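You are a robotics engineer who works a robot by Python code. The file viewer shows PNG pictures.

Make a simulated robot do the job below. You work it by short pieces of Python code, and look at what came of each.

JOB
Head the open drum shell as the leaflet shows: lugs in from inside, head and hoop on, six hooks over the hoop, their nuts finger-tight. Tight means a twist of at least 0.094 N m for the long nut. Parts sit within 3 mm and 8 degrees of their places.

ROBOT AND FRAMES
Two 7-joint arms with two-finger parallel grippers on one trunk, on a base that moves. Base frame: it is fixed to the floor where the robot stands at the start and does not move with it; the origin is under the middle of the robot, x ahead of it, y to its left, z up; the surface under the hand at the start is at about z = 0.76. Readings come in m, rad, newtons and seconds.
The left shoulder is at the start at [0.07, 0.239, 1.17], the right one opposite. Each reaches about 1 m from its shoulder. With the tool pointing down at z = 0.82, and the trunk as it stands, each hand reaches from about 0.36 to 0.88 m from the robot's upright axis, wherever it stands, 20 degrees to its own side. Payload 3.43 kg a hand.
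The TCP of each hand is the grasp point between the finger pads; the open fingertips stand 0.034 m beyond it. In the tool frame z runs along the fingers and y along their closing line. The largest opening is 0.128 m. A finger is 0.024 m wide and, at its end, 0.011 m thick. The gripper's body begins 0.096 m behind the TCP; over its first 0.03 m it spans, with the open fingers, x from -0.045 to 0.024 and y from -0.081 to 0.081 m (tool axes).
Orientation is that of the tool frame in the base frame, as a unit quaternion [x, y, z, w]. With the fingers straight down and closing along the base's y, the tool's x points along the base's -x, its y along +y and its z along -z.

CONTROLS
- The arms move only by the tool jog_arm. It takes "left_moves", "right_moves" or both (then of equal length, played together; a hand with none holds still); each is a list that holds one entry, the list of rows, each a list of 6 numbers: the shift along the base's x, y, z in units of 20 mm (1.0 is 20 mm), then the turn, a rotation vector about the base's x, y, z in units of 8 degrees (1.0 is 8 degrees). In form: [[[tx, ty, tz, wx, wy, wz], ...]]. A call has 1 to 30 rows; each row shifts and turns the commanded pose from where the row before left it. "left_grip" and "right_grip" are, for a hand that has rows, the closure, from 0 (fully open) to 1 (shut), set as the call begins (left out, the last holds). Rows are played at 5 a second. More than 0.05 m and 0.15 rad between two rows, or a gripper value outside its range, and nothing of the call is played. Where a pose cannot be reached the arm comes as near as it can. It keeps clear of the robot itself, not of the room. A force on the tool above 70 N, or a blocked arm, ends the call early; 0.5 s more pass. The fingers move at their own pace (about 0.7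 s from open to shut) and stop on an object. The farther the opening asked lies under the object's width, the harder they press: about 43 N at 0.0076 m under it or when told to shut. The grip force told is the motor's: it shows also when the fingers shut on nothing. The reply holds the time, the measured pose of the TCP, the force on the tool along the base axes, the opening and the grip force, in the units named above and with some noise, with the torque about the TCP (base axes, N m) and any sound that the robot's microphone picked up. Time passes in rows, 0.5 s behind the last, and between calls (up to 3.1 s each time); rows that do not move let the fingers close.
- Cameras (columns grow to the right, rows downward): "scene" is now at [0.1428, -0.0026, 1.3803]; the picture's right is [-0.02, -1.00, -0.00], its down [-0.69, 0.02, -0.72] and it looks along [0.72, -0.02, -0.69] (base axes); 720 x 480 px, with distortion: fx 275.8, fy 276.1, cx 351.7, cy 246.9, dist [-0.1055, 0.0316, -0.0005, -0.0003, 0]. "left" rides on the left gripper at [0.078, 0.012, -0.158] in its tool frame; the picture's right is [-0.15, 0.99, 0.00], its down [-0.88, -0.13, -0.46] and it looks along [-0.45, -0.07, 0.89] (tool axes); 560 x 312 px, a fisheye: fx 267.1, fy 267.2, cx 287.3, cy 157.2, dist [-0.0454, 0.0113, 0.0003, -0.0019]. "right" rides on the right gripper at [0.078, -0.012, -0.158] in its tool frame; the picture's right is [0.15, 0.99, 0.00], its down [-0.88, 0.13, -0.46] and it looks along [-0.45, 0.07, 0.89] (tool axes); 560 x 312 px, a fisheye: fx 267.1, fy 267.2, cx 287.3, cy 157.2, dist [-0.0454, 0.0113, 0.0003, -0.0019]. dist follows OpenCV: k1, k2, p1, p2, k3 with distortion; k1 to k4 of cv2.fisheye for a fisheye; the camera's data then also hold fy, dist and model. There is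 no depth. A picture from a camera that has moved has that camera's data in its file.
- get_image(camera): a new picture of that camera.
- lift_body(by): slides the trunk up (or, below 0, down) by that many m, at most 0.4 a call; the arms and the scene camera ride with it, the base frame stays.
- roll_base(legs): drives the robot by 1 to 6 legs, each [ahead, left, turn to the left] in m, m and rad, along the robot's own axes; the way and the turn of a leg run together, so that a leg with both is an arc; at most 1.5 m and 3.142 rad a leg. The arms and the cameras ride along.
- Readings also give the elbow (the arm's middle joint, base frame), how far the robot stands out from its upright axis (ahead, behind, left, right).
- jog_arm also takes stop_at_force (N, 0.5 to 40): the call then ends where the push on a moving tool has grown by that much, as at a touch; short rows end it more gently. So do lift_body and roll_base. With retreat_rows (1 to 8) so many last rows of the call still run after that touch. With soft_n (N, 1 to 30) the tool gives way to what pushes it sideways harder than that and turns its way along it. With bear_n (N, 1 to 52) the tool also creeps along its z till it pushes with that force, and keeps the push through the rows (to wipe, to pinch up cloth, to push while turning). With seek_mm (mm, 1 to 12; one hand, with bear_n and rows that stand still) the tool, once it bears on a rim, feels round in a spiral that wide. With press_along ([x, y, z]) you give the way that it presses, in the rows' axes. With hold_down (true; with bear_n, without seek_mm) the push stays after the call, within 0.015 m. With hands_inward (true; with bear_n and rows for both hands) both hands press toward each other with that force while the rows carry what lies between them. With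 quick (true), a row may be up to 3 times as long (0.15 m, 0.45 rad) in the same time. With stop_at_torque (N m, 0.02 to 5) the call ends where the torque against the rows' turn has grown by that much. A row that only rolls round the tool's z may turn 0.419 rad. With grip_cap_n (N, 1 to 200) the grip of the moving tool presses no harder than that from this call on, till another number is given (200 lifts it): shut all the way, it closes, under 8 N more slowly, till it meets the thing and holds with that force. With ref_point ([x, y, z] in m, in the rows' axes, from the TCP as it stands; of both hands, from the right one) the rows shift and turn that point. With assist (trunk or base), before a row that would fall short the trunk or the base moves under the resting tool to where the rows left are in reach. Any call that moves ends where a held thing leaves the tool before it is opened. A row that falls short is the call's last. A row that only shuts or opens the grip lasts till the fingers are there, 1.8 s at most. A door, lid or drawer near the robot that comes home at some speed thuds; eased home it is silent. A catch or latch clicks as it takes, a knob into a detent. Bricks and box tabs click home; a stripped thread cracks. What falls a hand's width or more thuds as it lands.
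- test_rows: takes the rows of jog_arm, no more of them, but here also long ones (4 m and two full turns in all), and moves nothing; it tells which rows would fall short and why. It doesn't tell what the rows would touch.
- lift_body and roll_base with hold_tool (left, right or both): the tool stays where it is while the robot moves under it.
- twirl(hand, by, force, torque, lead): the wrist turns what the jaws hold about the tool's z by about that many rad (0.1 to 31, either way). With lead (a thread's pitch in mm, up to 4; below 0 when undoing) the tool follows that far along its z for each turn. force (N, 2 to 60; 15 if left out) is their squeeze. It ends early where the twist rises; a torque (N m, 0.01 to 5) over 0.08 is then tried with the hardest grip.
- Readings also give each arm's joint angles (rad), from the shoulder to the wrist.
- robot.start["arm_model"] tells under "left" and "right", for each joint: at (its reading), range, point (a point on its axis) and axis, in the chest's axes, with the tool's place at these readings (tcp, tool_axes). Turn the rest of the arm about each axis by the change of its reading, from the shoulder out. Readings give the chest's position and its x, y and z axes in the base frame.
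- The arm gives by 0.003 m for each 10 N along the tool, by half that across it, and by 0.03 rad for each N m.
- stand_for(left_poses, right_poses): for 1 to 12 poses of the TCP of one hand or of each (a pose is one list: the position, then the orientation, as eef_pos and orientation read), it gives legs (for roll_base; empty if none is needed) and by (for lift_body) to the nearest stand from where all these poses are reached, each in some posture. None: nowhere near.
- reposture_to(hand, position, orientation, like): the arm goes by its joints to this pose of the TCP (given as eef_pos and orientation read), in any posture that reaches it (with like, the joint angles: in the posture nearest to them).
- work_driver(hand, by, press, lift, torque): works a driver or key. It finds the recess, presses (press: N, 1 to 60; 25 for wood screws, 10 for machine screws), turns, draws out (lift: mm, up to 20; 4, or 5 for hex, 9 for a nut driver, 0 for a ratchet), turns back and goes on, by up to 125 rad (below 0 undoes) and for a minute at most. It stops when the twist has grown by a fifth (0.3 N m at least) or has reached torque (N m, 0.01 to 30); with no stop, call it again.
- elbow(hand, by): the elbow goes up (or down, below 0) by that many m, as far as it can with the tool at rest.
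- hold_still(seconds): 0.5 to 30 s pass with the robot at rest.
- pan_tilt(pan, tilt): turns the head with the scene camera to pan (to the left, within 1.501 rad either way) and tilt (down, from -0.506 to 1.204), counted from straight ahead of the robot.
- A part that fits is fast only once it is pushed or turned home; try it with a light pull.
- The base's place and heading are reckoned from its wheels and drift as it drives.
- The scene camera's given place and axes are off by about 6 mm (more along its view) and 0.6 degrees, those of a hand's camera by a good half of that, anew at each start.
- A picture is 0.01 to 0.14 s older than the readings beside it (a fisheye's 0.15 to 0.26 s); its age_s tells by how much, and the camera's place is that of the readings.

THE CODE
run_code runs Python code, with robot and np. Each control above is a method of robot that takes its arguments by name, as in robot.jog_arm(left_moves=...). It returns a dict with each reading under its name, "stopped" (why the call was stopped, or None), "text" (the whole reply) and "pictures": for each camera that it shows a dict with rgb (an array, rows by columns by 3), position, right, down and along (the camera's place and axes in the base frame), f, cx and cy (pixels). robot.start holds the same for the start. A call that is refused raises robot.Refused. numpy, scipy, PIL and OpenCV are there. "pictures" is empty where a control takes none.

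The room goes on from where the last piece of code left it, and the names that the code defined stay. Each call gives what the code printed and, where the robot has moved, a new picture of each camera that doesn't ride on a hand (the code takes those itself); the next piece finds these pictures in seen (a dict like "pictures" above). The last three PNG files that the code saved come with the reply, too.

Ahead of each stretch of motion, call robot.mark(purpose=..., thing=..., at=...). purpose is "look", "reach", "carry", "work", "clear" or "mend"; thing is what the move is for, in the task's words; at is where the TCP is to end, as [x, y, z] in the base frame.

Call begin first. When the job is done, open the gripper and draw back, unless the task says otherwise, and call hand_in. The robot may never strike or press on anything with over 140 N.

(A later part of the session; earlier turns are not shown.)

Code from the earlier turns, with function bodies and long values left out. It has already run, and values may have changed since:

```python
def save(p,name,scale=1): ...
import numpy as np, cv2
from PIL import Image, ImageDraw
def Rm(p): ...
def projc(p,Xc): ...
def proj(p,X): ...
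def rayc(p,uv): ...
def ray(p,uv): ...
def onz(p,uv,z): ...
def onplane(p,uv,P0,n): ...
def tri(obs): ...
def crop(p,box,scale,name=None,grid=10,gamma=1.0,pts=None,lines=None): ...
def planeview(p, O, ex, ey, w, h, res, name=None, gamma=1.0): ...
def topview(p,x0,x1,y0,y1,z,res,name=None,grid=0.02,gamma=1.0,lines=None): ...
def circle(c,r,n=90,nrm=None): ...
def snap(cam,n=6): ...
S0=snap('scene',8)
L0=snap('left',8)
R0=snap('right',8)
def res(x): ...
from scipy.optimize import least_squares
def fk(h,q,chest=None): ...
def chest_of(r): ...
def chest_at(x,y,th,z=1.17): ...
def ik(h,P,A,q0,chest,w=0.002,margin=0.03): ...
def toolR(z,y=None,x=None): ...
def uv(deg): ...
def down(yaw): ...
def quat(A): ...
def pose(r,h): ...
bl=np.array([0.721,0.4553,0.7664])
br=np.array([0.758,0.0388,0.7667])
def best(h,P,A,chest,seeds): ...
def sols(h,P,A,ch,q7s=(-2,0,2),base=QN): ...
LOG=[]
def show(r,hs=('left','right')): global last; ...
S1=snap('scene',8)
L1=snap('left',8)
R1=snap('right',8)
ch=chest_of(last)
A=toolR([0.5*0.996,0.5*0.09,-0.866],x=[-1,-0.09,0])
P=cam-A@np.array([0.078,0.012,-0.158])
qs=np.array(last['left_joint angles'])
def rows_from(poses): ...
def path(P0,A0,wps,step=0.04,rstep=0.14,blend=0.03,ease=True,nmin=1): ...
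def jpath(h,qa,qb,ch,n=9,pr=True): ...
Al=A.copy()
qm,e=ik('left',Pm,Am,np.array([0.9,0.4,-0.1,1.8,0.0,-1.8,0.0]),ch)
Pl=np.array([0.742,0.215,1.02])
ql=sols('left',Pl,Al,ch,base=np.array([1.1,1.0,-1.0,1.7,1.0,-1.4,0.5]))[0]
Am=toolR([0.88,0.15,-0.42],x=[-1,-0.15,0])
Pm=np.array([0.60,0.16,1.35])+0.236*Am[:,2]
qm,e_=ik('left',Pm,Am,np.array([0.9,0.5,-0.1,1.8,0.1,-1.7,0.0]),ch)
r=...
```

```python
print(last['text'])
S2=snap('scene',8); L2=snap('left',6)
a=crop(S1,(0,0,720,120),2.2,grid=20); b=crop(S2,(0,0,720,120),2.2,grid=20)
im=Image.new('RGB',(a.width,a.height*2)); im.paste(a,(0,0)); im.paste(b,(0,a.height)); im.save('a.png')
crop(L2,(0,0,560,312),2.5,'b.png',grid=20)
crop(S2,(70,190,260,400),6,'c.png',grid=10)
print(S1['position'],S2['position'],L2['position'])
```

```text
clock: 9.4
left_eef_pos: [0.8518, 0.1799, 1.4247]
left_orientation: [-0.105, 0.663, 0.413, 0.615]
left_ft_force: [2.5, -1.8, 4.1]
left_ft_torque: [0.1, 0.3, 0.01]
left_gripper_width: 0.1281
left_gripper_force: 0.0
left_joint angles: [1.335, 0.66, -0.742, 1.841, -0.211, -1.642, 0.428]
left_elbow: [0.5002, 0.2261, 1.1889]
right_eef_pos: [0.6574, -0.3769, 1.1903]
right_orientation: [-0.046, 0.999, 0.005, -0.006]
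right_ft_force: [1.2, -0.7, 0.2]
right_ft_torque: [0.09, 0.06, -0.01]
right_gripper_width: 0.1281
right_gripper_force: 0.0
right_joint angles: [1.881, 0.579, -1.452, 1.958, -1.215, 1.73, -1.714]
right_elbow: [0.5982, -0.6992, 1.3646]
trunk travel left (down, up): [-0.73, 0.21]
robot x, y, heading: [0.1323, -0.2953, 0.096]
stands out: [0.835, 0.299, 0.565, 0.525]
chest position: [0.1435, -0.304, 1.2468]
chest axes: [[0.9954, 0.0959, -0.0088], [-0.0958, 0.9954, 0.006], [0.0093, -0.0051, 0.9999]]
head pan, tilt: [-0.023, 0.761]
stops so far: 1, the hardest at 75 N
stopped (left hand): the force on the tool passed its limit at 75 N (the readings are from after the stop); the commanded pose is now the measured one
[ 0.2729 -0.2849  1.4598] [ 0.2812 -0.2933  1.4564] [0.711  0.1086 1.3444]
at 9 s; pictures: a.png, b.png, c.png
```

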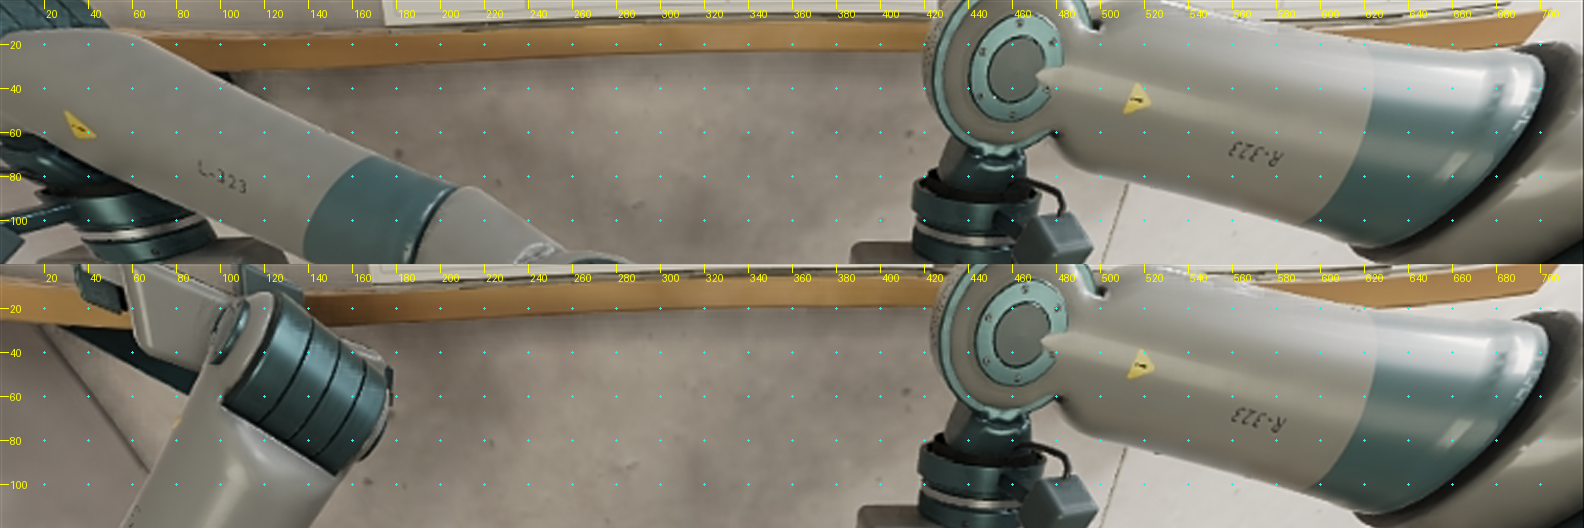

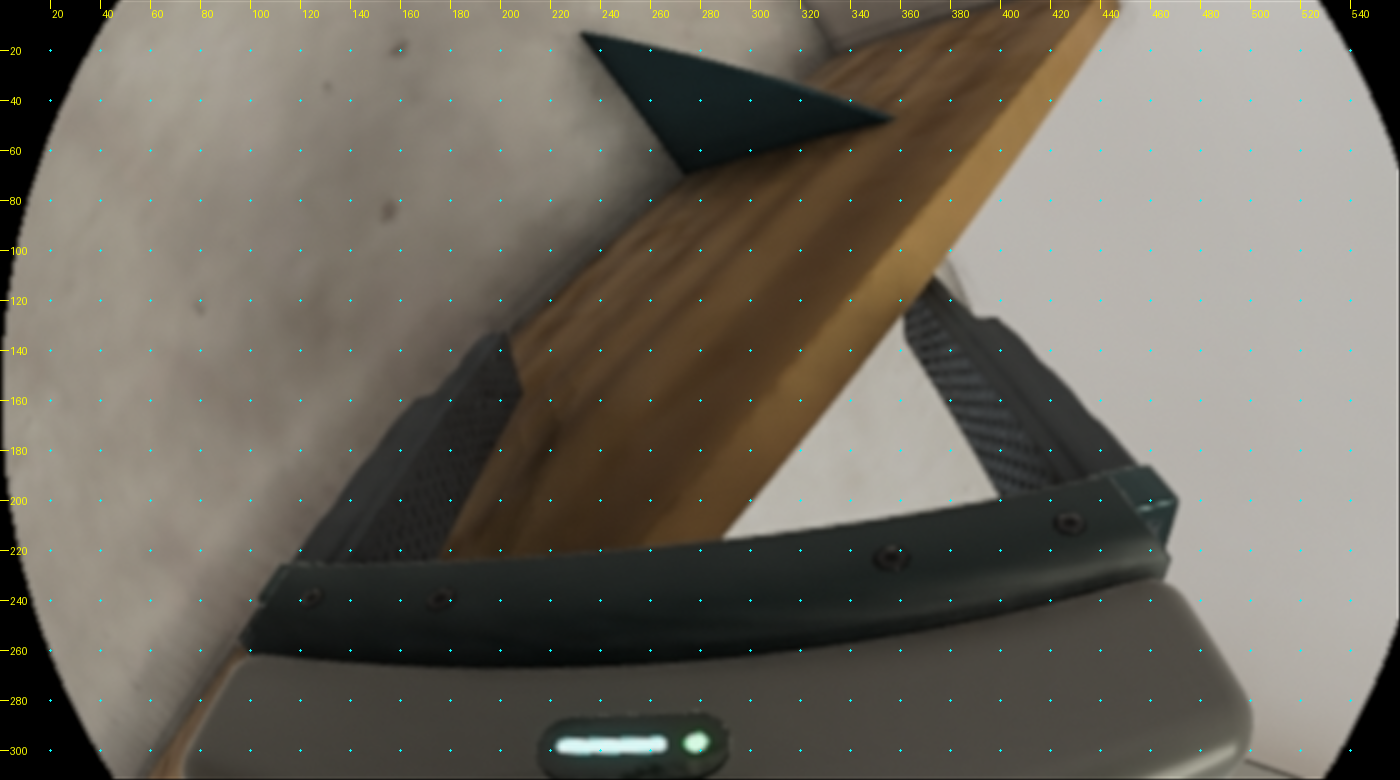

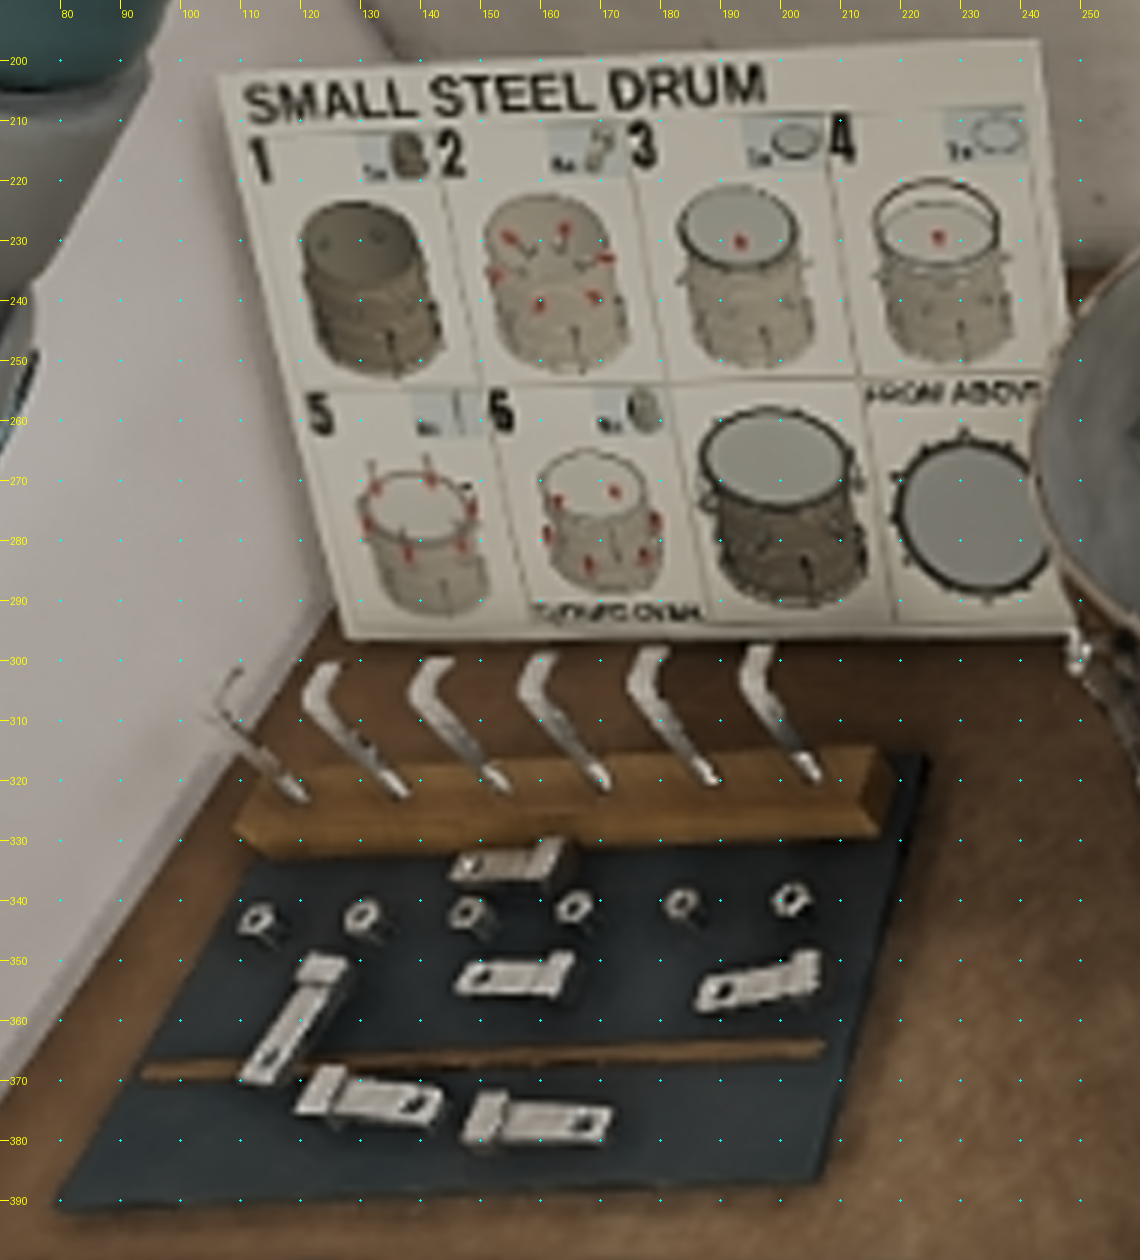

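```python
def fitline(obs,x0):
    def res(x):
        P0=np.array([x[0],0,x[1]]); d=np.array([-np.sin(x[2]),np.cos(x[2]),0]); o=[]
        for p,uvs in obs:
            n=np.cross(P0-p['position'],d); n/=np.linalg.norm(n); o+=list(ray(p,uvs)@n*270)
        o.append((x[2]-0.09)*50)
        return o
    s=least_squares(res,x0); return s.x,np.round(s.fun,1)
print(fitline([(L2,[(437,0),(360,103),(255,218)]),(S2,[(150,28),(300,22),(420,20)]),(S1,[(120,32),(300,24.5),(420,22.5)])],[0.87,1.41,0.09]))
print(fitline([(L2,[(449,5),(372,110),(288,215)]),(S2,[(150,16),(300,11),(420,10)]),(S1,[(120,18),(300,13),(420,12)])],[0.87,1.43,0.09]))
print('bracket tip',tri([(L2,(232,13)),(S0,(209,35))]))
P0,A0=pose(last,'left')
for s in(1,-1): print('tip',P0+A0@np.array([0,s*0.07,0.034]))
Pl=np.array([0.742,0.215,1.02])
pp=path(P0,A0,[(P0+[-0.10,-0.02,0],None),([0.72,0.19,1.22],toolR([0.8,0.3,-0.55],x=[-1,0,-1])),(Pl,Al)],step=0.04,rstep=0.14)
print(len(pp),robot.test_rows(left_moves=[rows_from(pp)])['text'])
q=np.array(last['left_joint angles']); ch=chest_of(last)
for P_,A_ in pp:
    q,e_=ik('left',P_,A_,q,ch); pts=fk('left',q,ch)[2]; print(np.round(P_,2),np.round(q,2),np.round(pts[3],2),np.round(pts[5],2),round(e_,3))
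```

```text
(array([0.847 , 1.4267, 0.1026]), array([-1.8,  3.1, -1.7, -0.4, -0.7,  0.2, -0.7,  0.1,  1.5,  0.6]))
(array([0.8487, 1.4423, 0.1079]), array([ 0.6, -0.5,  0.2, -0.3, -0.9, -0.6,  0.4,  0.4,  1.1,  0.9]))
bracket tip (array([1.0818, 0.3779, 1.3104]), [[0.5, 0.6], [0.2, 0.6]])
tip [0.8313 0.2475 1.4574]
tip [0.9219 0.1584 1.3987]
16 every row is in reach
[0.85 0.18 1.42] [ 1.33  0.66 -0.74  1.83 -0.21 -1.63  0.43] [0.51 0.22 1.19] [0.68 0.02 1.4 ] 0.0
[0.83 0.18 1.42] [ 1.32  0.68 -0.74  1.9  -0.2  -1.68  0.42] [0.5  0.22 1.19] [0.66 0.02 1.4 ] 0.0
[0.79 0.17 1.42] [ 1.31  0.71 -0.72  2.02 -0.19 -1.77  0.4 ] [0.49 0.23 1.18] [0.62 0.01 1.4 ] 0.0
[0.76 0.16 1.42] [ 1.3   0.73 -0.71  2.13 -0.18 -1.85  0.39] [0.48 0.24 1.18] [0.59 0.   1.4 ] 0.0
[0.75 0.16 1.4 ] [ 1.26  0.75 -0.64  2.19 -0.06 -1.91  0.39] [0.48 0.25 1.17] [0.57 0.01 1.4 ] 0.0
[0.74 0.17 1.36] [ 1.19  0.78 -0.56  2.23  0.07 -1.94  0.42] [0.46 0.26 1.16] [0.55 0.03 1.39] 0.0
[0.74 0.17 1.33] [ 1.12  0.8  -0.48  2.25  0.21 -1.94  0.44] [0.45 0.26 1.14] [0.54 0.05 1.38] 0.0
[0.73 0.18 1.29] [ 1.04  0.82 -0.39  2.26  0.35 -1.93  0.47] [0.43 0.27 1.12] [0.54 0.07 1.37] 0.0
[0.73 0.18 1.26] [ 0.96  0.85 -0.31  2.25  0.49 -1.9   0.48] [0.41 0.28 1.11] [0.53 0.09 1.36] 0.0
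[0.72 0.19 1.22] [ 0.88  0.87 -0.23  2.22  0.62 -1.86  0.48] [0.39 0.28 1.09] [0.54 0.12 1.35] 0.0
[0.72 0.19 1.18] [ 0.81  0.87 -0.2   2.18  0.67 -1.84  0.47] [0.38 0.29 1.08] [0.55 0.13 1.33] 0.0
[0.73 0.2  1.15] [ 0.76  0.87 -0.19  2.13  0.72 -1.82  0.46] [0.37 0.28 1.07] [0.56 0.15 1.31] 0.0
[0.73 0.2  1.11] [ 0.71  0.86 -0.18  2.07  0.76 -1.79  0.44] [0.36 0.28 1.05] [0.58 0.16 1.29] 0.0
[0.74 0.21 1.07] [ 0.67  0.85 -0.18  1.99  0.8  -1.77  0.41] [0.36 0.28 1.04] [0.6  0.18 1.26] 0.0
[0.74 0.21 1.04] [ 0.65  0.84 -0.19  1.91  0.84 -1.75  0.37] [0.35 0.27 1.04] [0.62 0.2  1.24] 0.0
[0.74 0.22 1.02] [ 0.64  0.83 -0.19  1.87  0.86 -1.74  0.35] [0.35 0.27 1.03] [0.62 0.2  1.22] 0.0
at 9 s; pictures: scene
```

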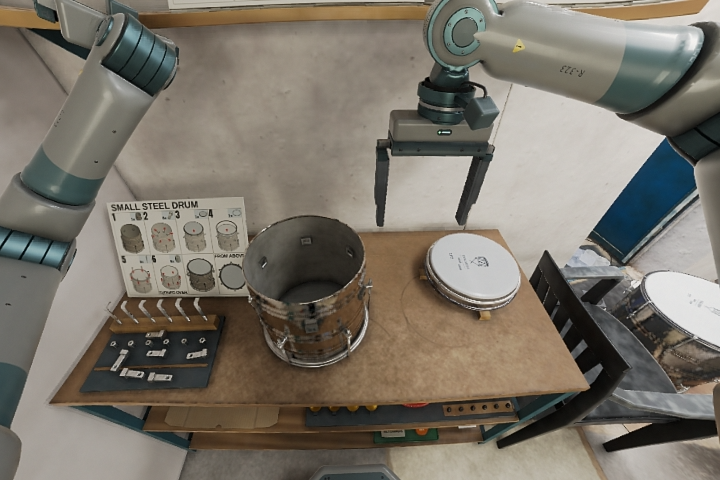

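```python
pp=path(P0,A0,[(P0+[-0.13,-0.02,0],None),([0.70,0.19,1.25],toolR([0.8,0.3,-0.55],x=[-1,0,-1])),(Pl,Al)],step=0.04,rstep=0.14,blend=0.02)
robot.mark(purpose='mend',thing='left hand off the wall shelf, on to the leaflet',at=Pl.tolist())
r=robot.jog_arm(left_moves=[rows_from(pp)]); show(r)
L3=snap('left',10); S3=snap('scene',8)
crop(L3,(0,0,560,312),2.5,'a.png',grid=20)
eL=(br-bl)/np.linalg.norm(br-bl); up=np.array([0.8575,0.4676,1.0329])-bl; up/=np.linalg.norm(up)
planeview(L3,bl+up*0.31-eL*0.015,eL,-up,0.45,0.33,0.0003,'b.png')
```

```text
t=14.0 stop=None
 left P=[0.7254 0.2349 1.0252] z=[ 0.498  0.067 -0.865] x=[-0.848 -0.17  -0.502] F=[-0.4, 0.5, 0.5] T=[0.01, 0.0, 0.01] w=0.1281 gf=0.1 q=[0.742, 1.056, -0.489, 1.901, 1.002, -1.532, 0.607] elb=[0.3123, 0.3299, 1.1027]
 right P=[ 0.6475 -0.3606  1.1946] z=[-0.002 -0.    -1.   ] x=[-0.995 -0.102  0.002] F=[-0.2, 1.0, -0.6] T=[0.01, -0.02, 0.0] w=0.1281 gf=0.1 q=[1.88, 0.572, -1.454, 1.965, -1.22, 1.726, -1.705] elb=[0.6045, -0.6937, 1.3708]
at 14 s; pictures: scene, a.png, b.png
```

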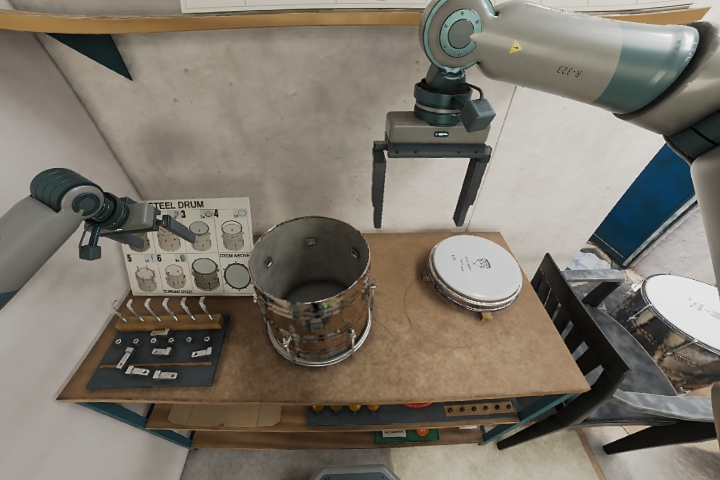

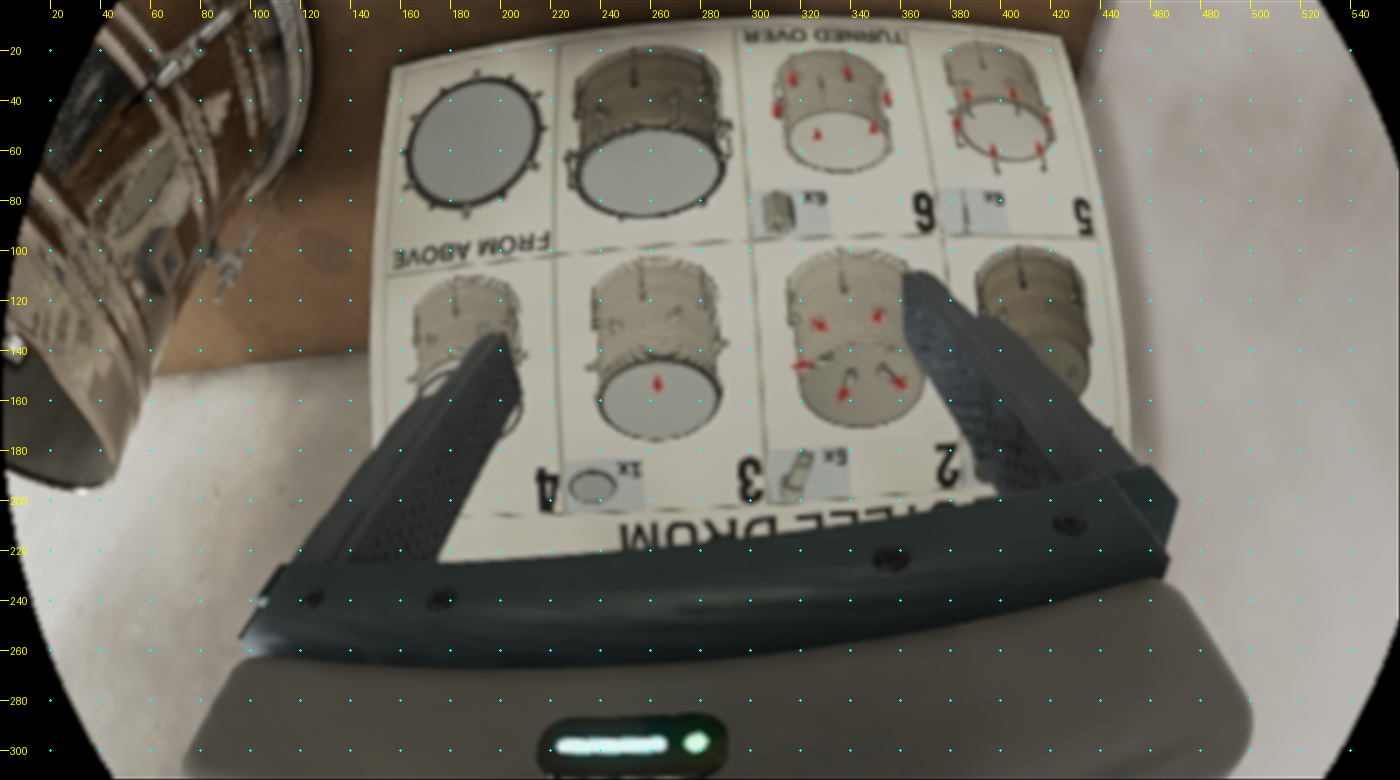

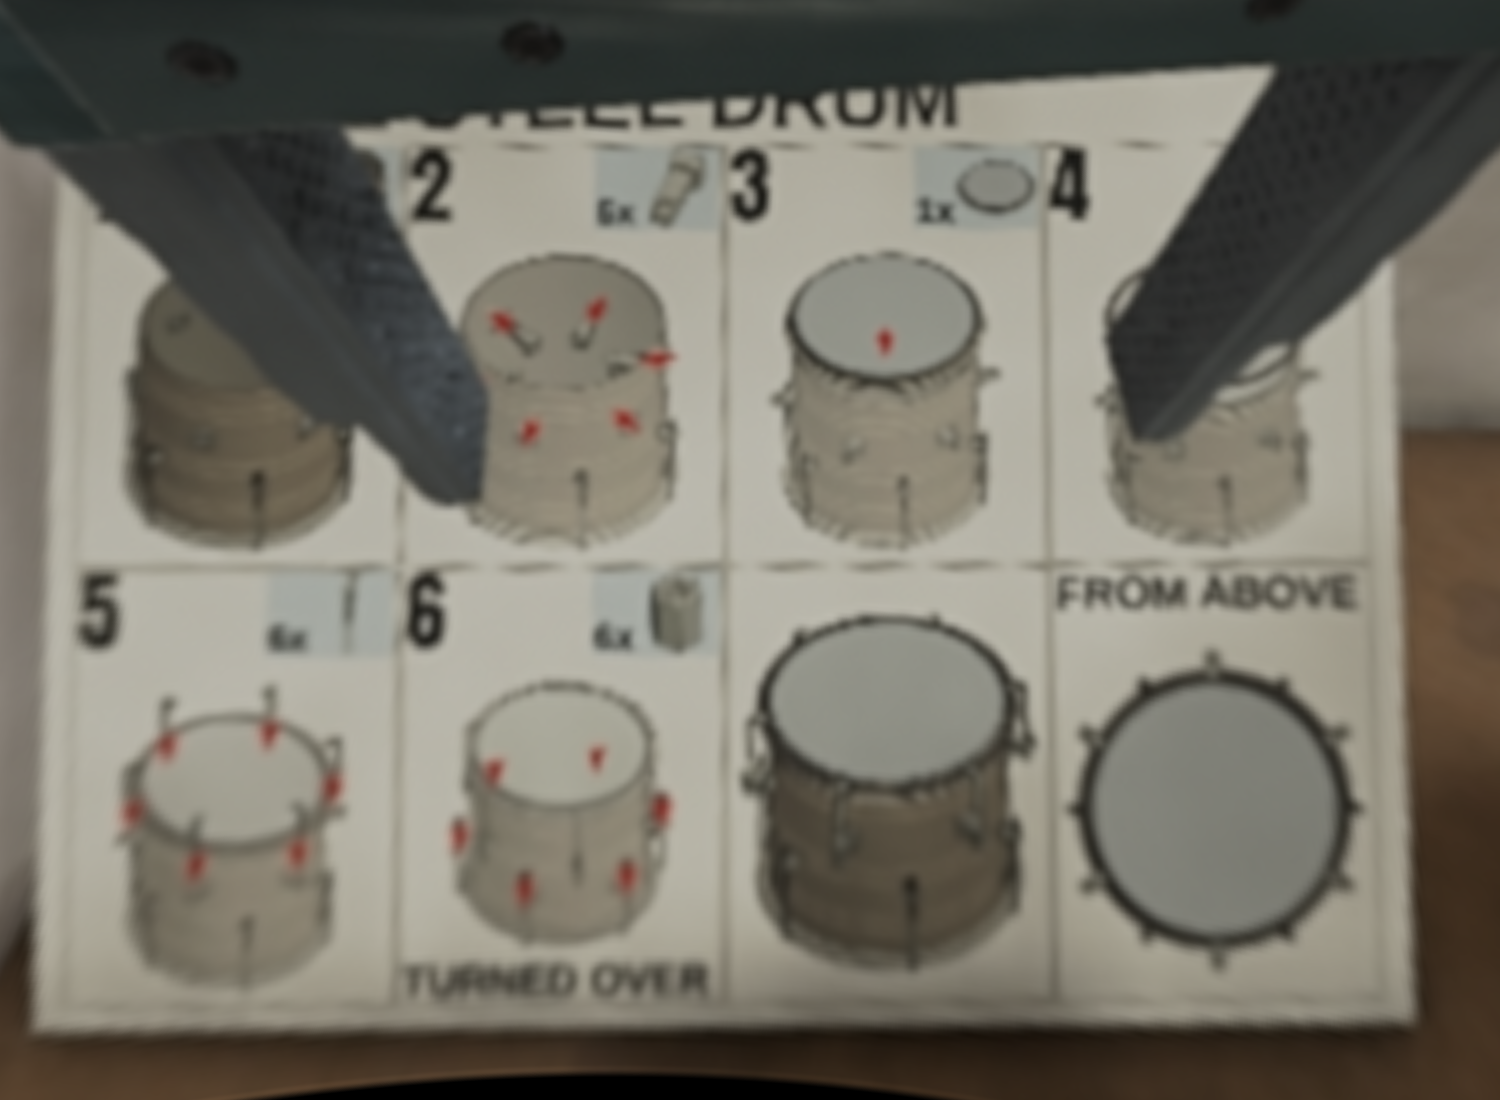

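```python
def grip(w): return float(np.clip(1-w/0.128,0,1))
def go(h,wps,w=None,step=0.04,rstep=0.14,blend=0.03,ease=True,nmin=1,pr=True,start=None,test=True,**kw):
    P0,A0=start if start is not None else pose(last,h)
    pp=path(P0,A0,wps,step=step,rstep=rstep,blend=blend,ease=ease,nmin=nmin); rows=rows_from(pp)
    r=None
    if test and len(rows)<=30:
        t=robot.test_rows(**{h+'_moves':[rows]})['text']
        if 'every row is in reach' not in t: raise Exception(t)
    nch=int(np.ceil(len(rows)/30)); sz=int(np.ceil(len(rows)/nch))
    for i in range(0,len(rows),sz):
        a={h+'_moves':[rows[i:i+sz]]}
        if w is not None: a[h+'_grip']=grip(w)
        r=robot.jog_arm(**a,**kw)
        if r['stopped']: break
    if pr: show(r,[h])
    else: LOG.append(r); globals()['last']=r
    extra=[k for k in r if k not in STDK]
    if extra: print({k:r[k] for k in extra})
    return r
STDK=set(robot.start.keys())
robot.mark(purpose='reach',thing='first lug',at=[0.545,0.326,0.80])
r=go('left',[([0.54,0.325,0.875],down(0))],w=0.045)
L4=snap('left',10); S4=snap('scene',6)
crop(L4,(0,0,560,312),2.5,'a.png',grid=20)
crop(L4,(130,40,370,230),6,'b.png',grid=10,gamma=0.8)
```

```text
t=16.2 stop=None
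 left P=[0.5392 0.3246 0.8738] z=[ 0.002 -0.002 -1.   ] x=[-1.     0.006 -0.002] F=[0.1, -0.1, 0.5] T=[0.01, -0.01, 0.01] w=0.0450 gf=0.1 q=[0.379, 1.333, -0.539, 1.78, 1.323, -1.468, 0.222] elb=[0.2024, 0.3684, 1.1527]
{"left joints allow a turn about the tool's z of": [3.142, -2.793], 'stops so far': '1, the hardest at 75 N'}
at 16 s; pictures: scene, a.png, b.png
```

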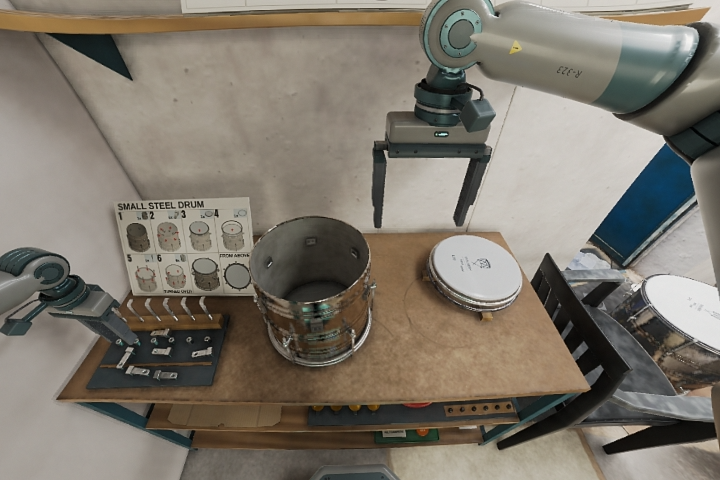

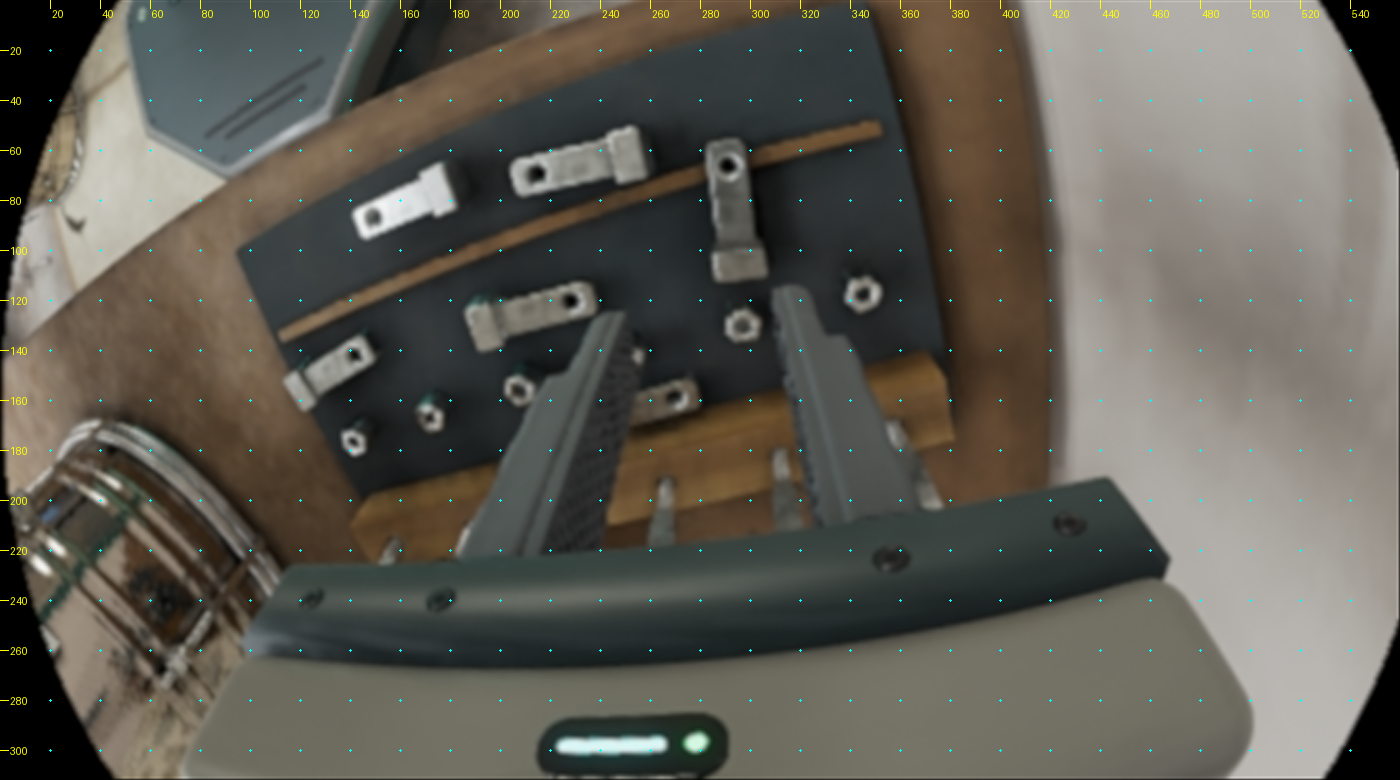

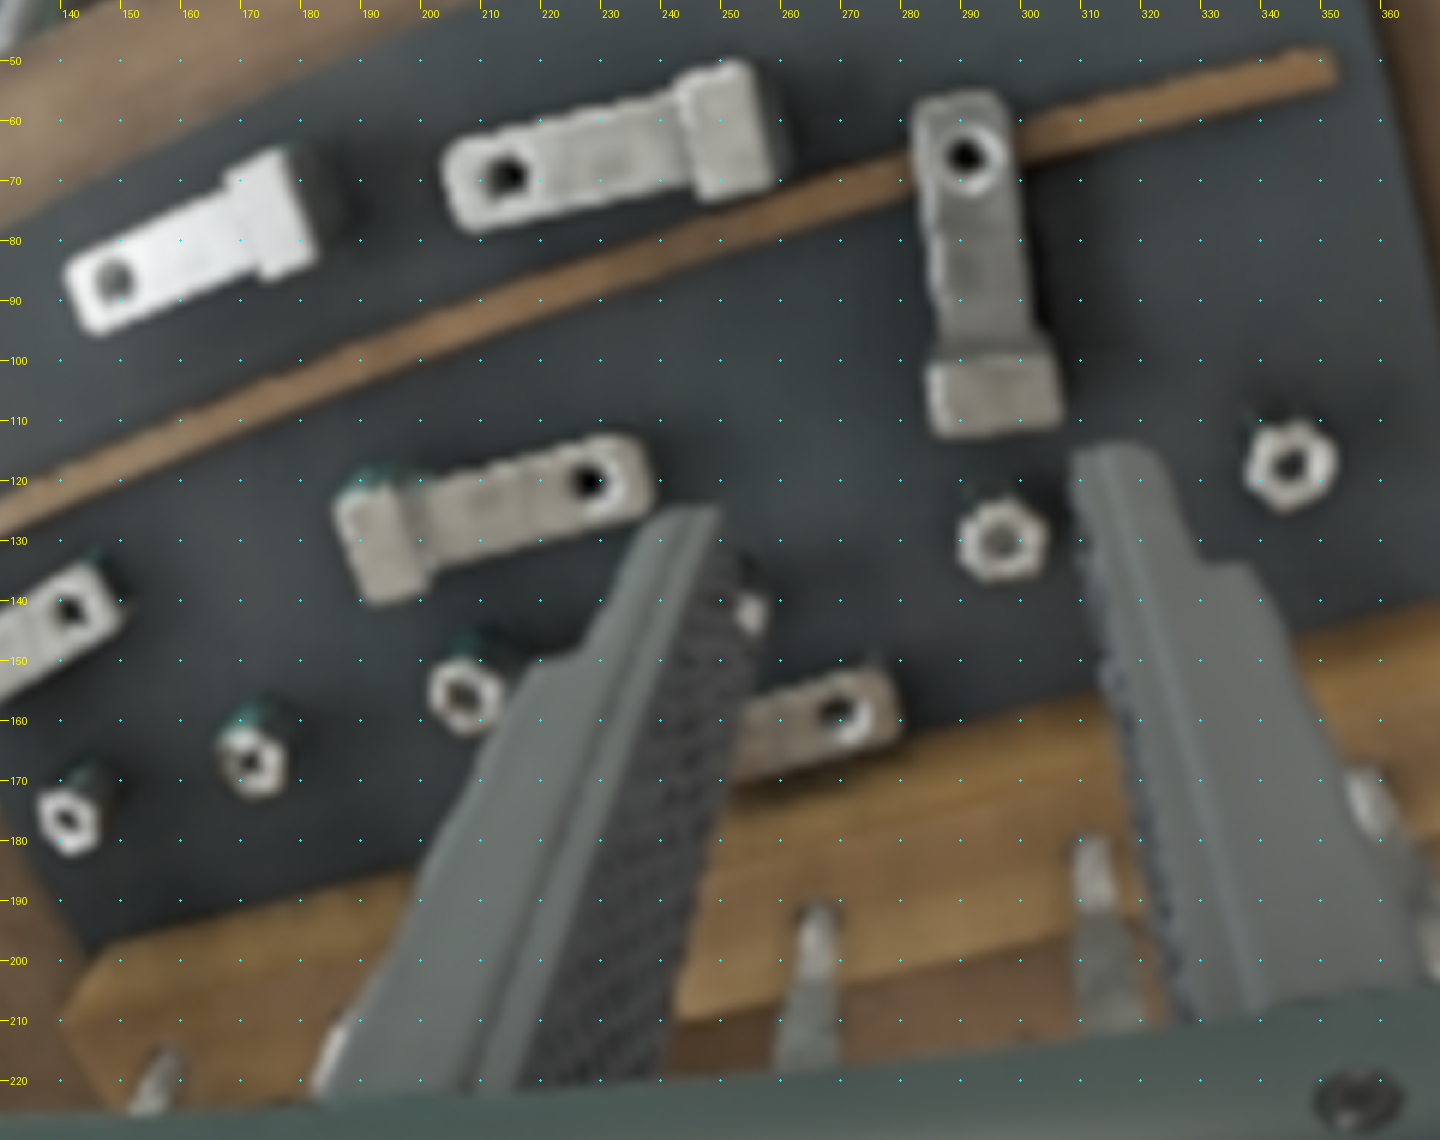

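```python
def sharp(p,sig=1.15,it=25):
    q=dict(p); I=np.maximum(p['rgb'].astype(np.float32),1); E=I.copy()
    for i in range(it):
        E*=cv2.GaussianBlur(I/np.maximum(cv2.GaussianBlur(E,(0,0),sig),1e-3),(0,0),sig)
    q['rgb']=np.clip(E,0,255); return q
L4=snap('left',24); L4s=sharp(L4)
topview(L4s,0.45,0.66,0.10,0.40,0.785,0.0002,'a.png',grid=0.01,gamma=0.8)
P0,A0=pose(last,'left')
def box(c,sx,sy,sz,A=np.eye(3)):
    c=np.array(c); Ls=[]
    for z in(-1,1): Ls.append([c+A@np.array([a*sx,b*sy,z*sz])/2 for a,b in((1,1),(1,-1),(-1,-1),(-1,1),(1,1))])
    for a,b in((1,1),(1,-1),(-1,-1),(-1,1)): Ls.append([c+A@np.array([a*sx,b*sy,z*sz])/2 for z in(-1,1)])
    return Ls
def fingers(P,A,w):
    return box(P+A@[0,w/2+0.0055,0.004],0.024,0.011,0.06,A)+box(P+A@[0,-w/2-0.0055,0.004],0.024,0.011,0.06,A)
crop(L4s,(200,90,360,230),8,'b.png',lines=fingers(P0,A0,0.045),gamma=0.8)
print(A0.T@(L4['position']-P0), Rm(L4)@A0)
crop(sharp(S4,0.7,10),(80,290,235,400),9,'c.png',gamma=0.8)
```

```text
[ 0.0777  0.0115 -0.1578] [[-0.1436  0.9896 -0.0014]
 [-0.8806 -0.1285 -0.4562]
 [-0.4516 -0.0643  0.8899]]
at 16 s; pictures: a.png, b.png, c.png
```

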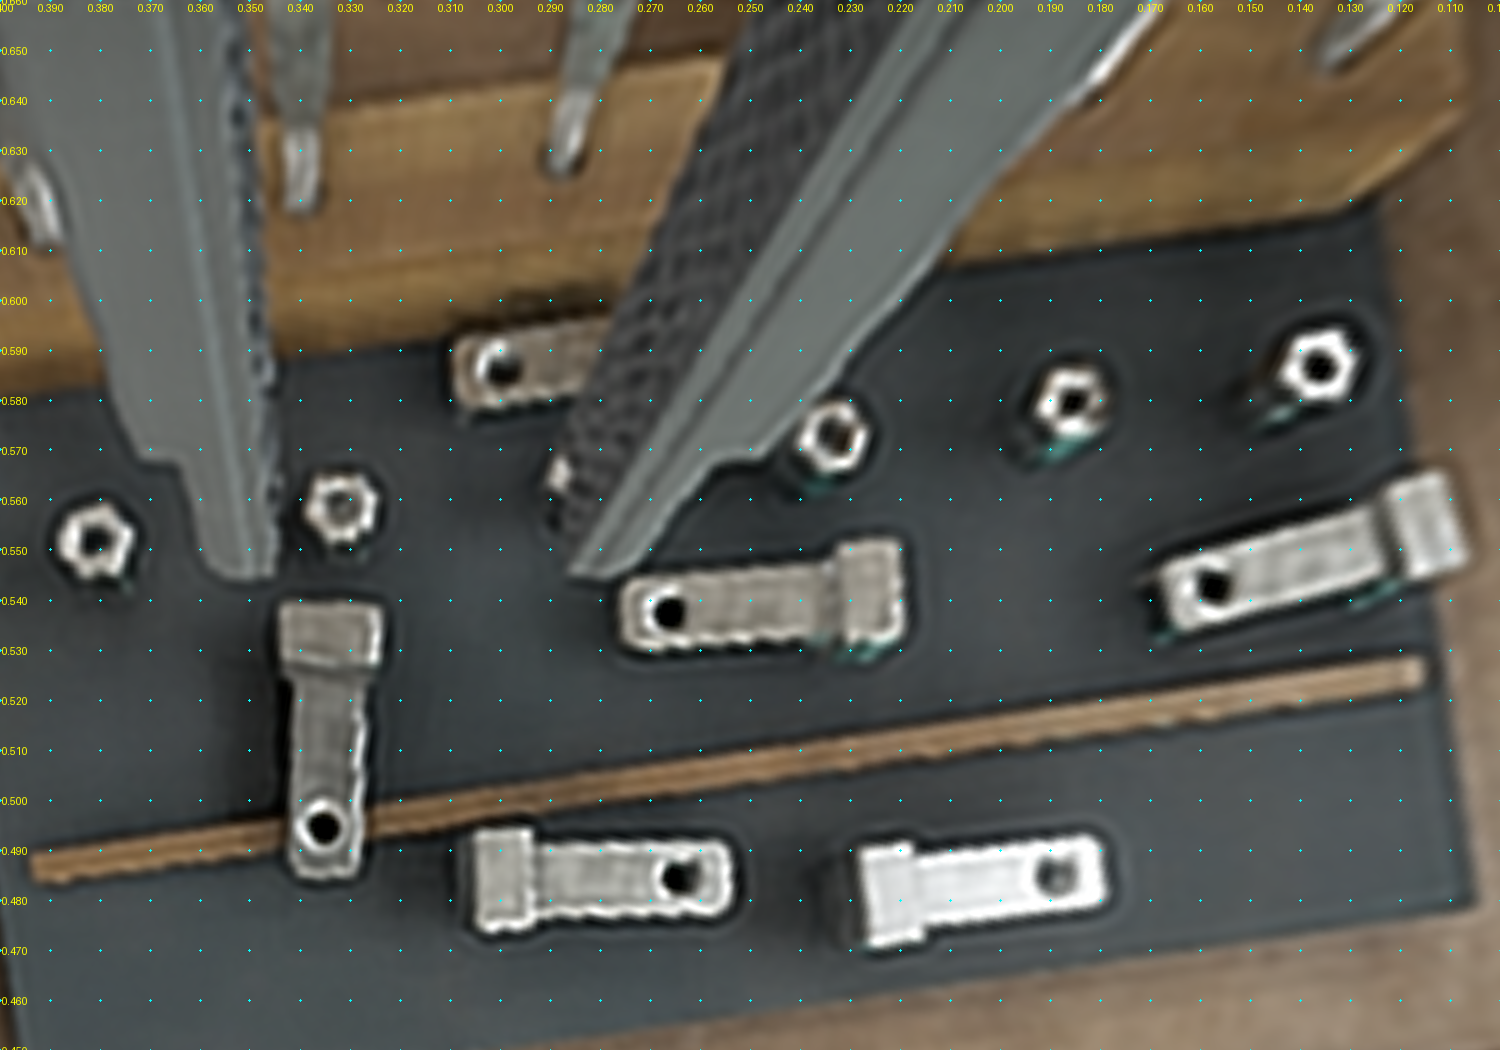

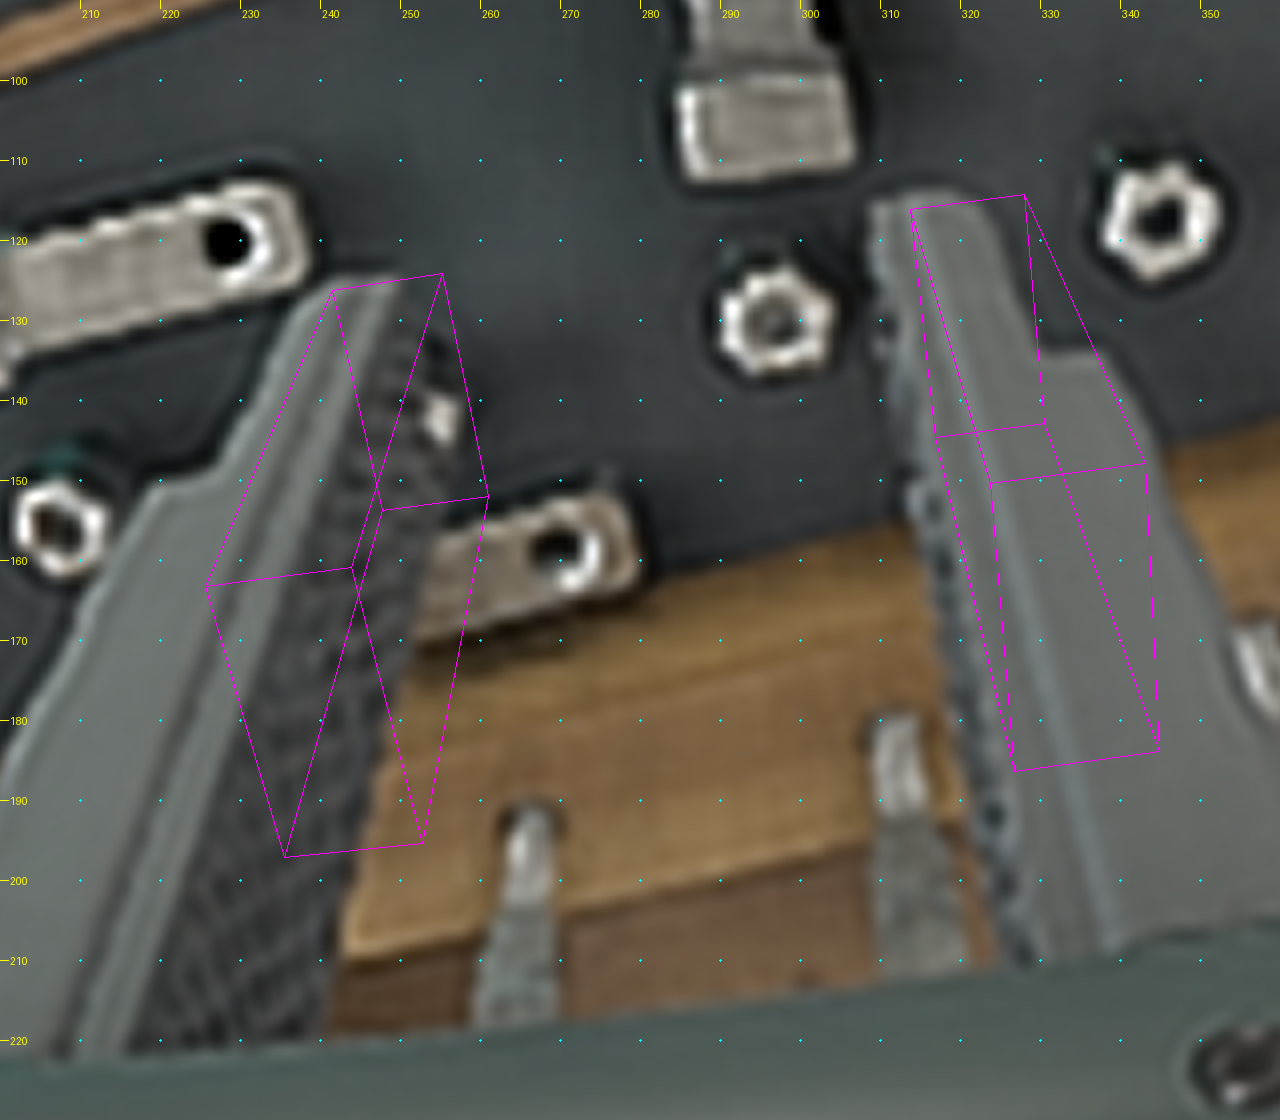

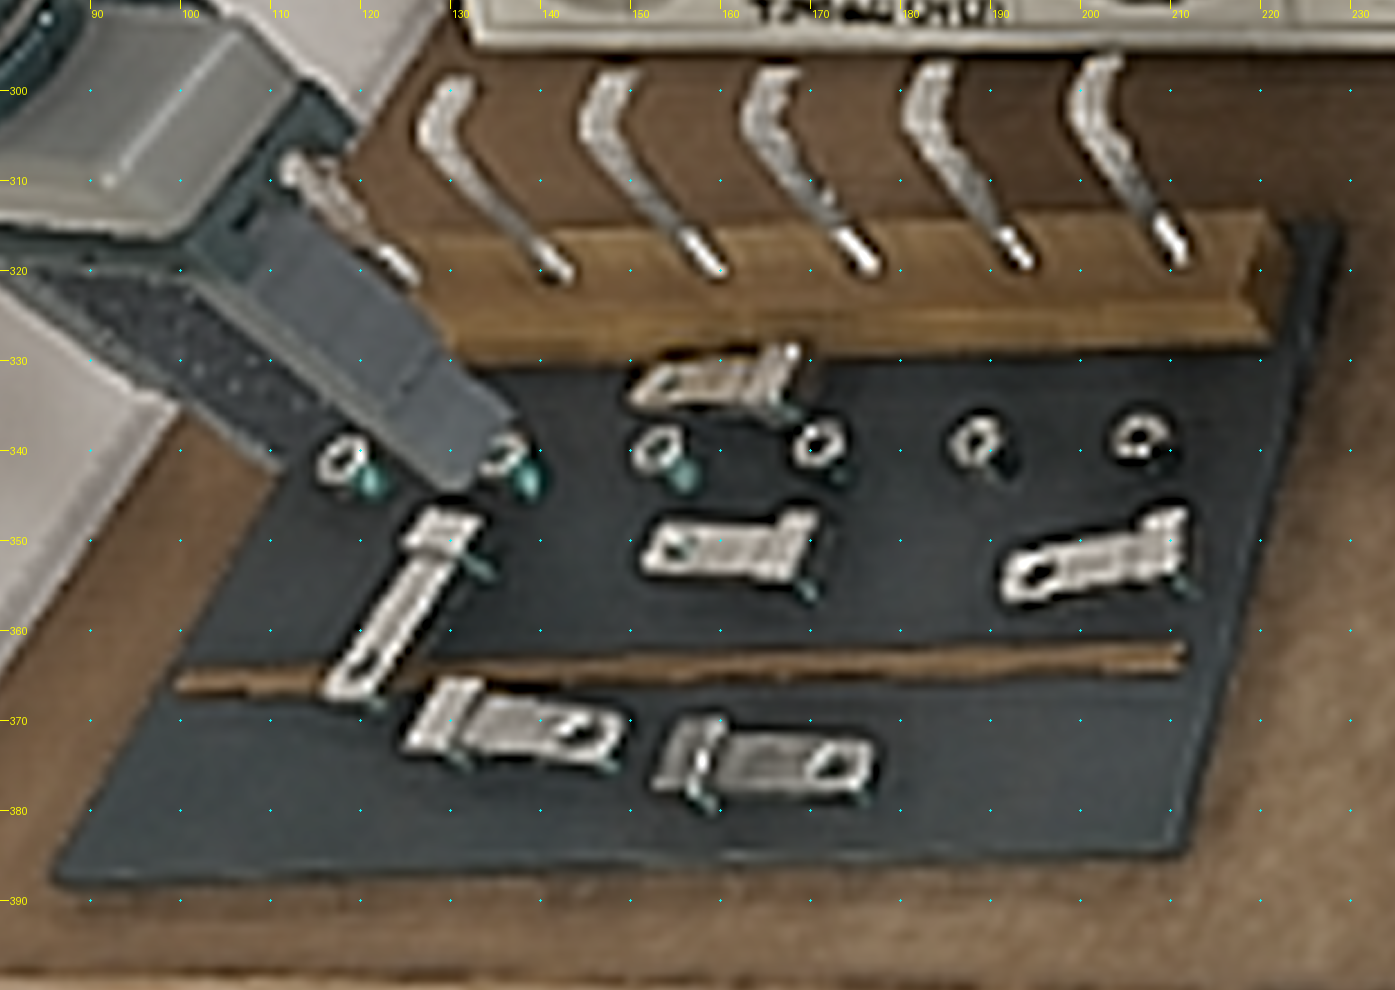

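```python
for r in LOG: print(r['clock'],r['right_eef_pos'],r['right_orientation'],r['robot x, y, heading'],r['chest position'],r['chest axes'][2])
R4=snap('right',8); print(R4['position'],R1['position'])
L1s=sharp(L1); 
crop(L1s,(120,100,460,260),5,'a.png',gamma=0.8)
crop(sharp(R0,0.7,10),(90,90,480,270),4.4,'b.png',gamma=0.8)
crop(sharp(L0),(130,0,340,170),7,'c.png',gamma=0.8)
```

```text
1.7 [0.509, -0.1225, 1.1934] [0.0, 1.0, 0.002, -0.002] [-0.0036, 0.0018, -0.005] [0.0064, -0.0011, 1.2485] [0.0048, -0.0005, 1.0]
4.6 [0.6473, -0.3689, 1.1948] [-0.047, 0.999, 0.0, -0.001] [0.1291, -0.2968, 0.1] [0.1359, -0.2958, 1.2486] [0.0042, 0.0002, 1.0]
9.4 [0.6574, -0.3769, 1.1903] [-0.046, 0.999, 0.005, -0.006] [0.1323, -0.2953, 0.096] [0.1435, -0.304, 1.2468] [0.0093, -0.0051, 0.9999]
14.0 [0.6475, -0.3606, 1.1946] [-0.051, 0.999, 0.0, -0.001] [0.131, -0.2937, 0.101] [0.1353, -0.2932, 1.2504] [0.0036, 0.0015, 1.0]
16.2 [0.6477, -0.3607, 1.1944] [-0.051, 0.999, 0.0, -0.001] [0.131, -0.2937, 0.101] [0.1349, -0.2928, 1.2504] [0.0032, 0.0017, 1.0]
[ 0.5732 -0.381   1.3537] [ 0.5726 -0.388   1.3525]
at 16 s; pictures: a.png, b.png, c.png
```

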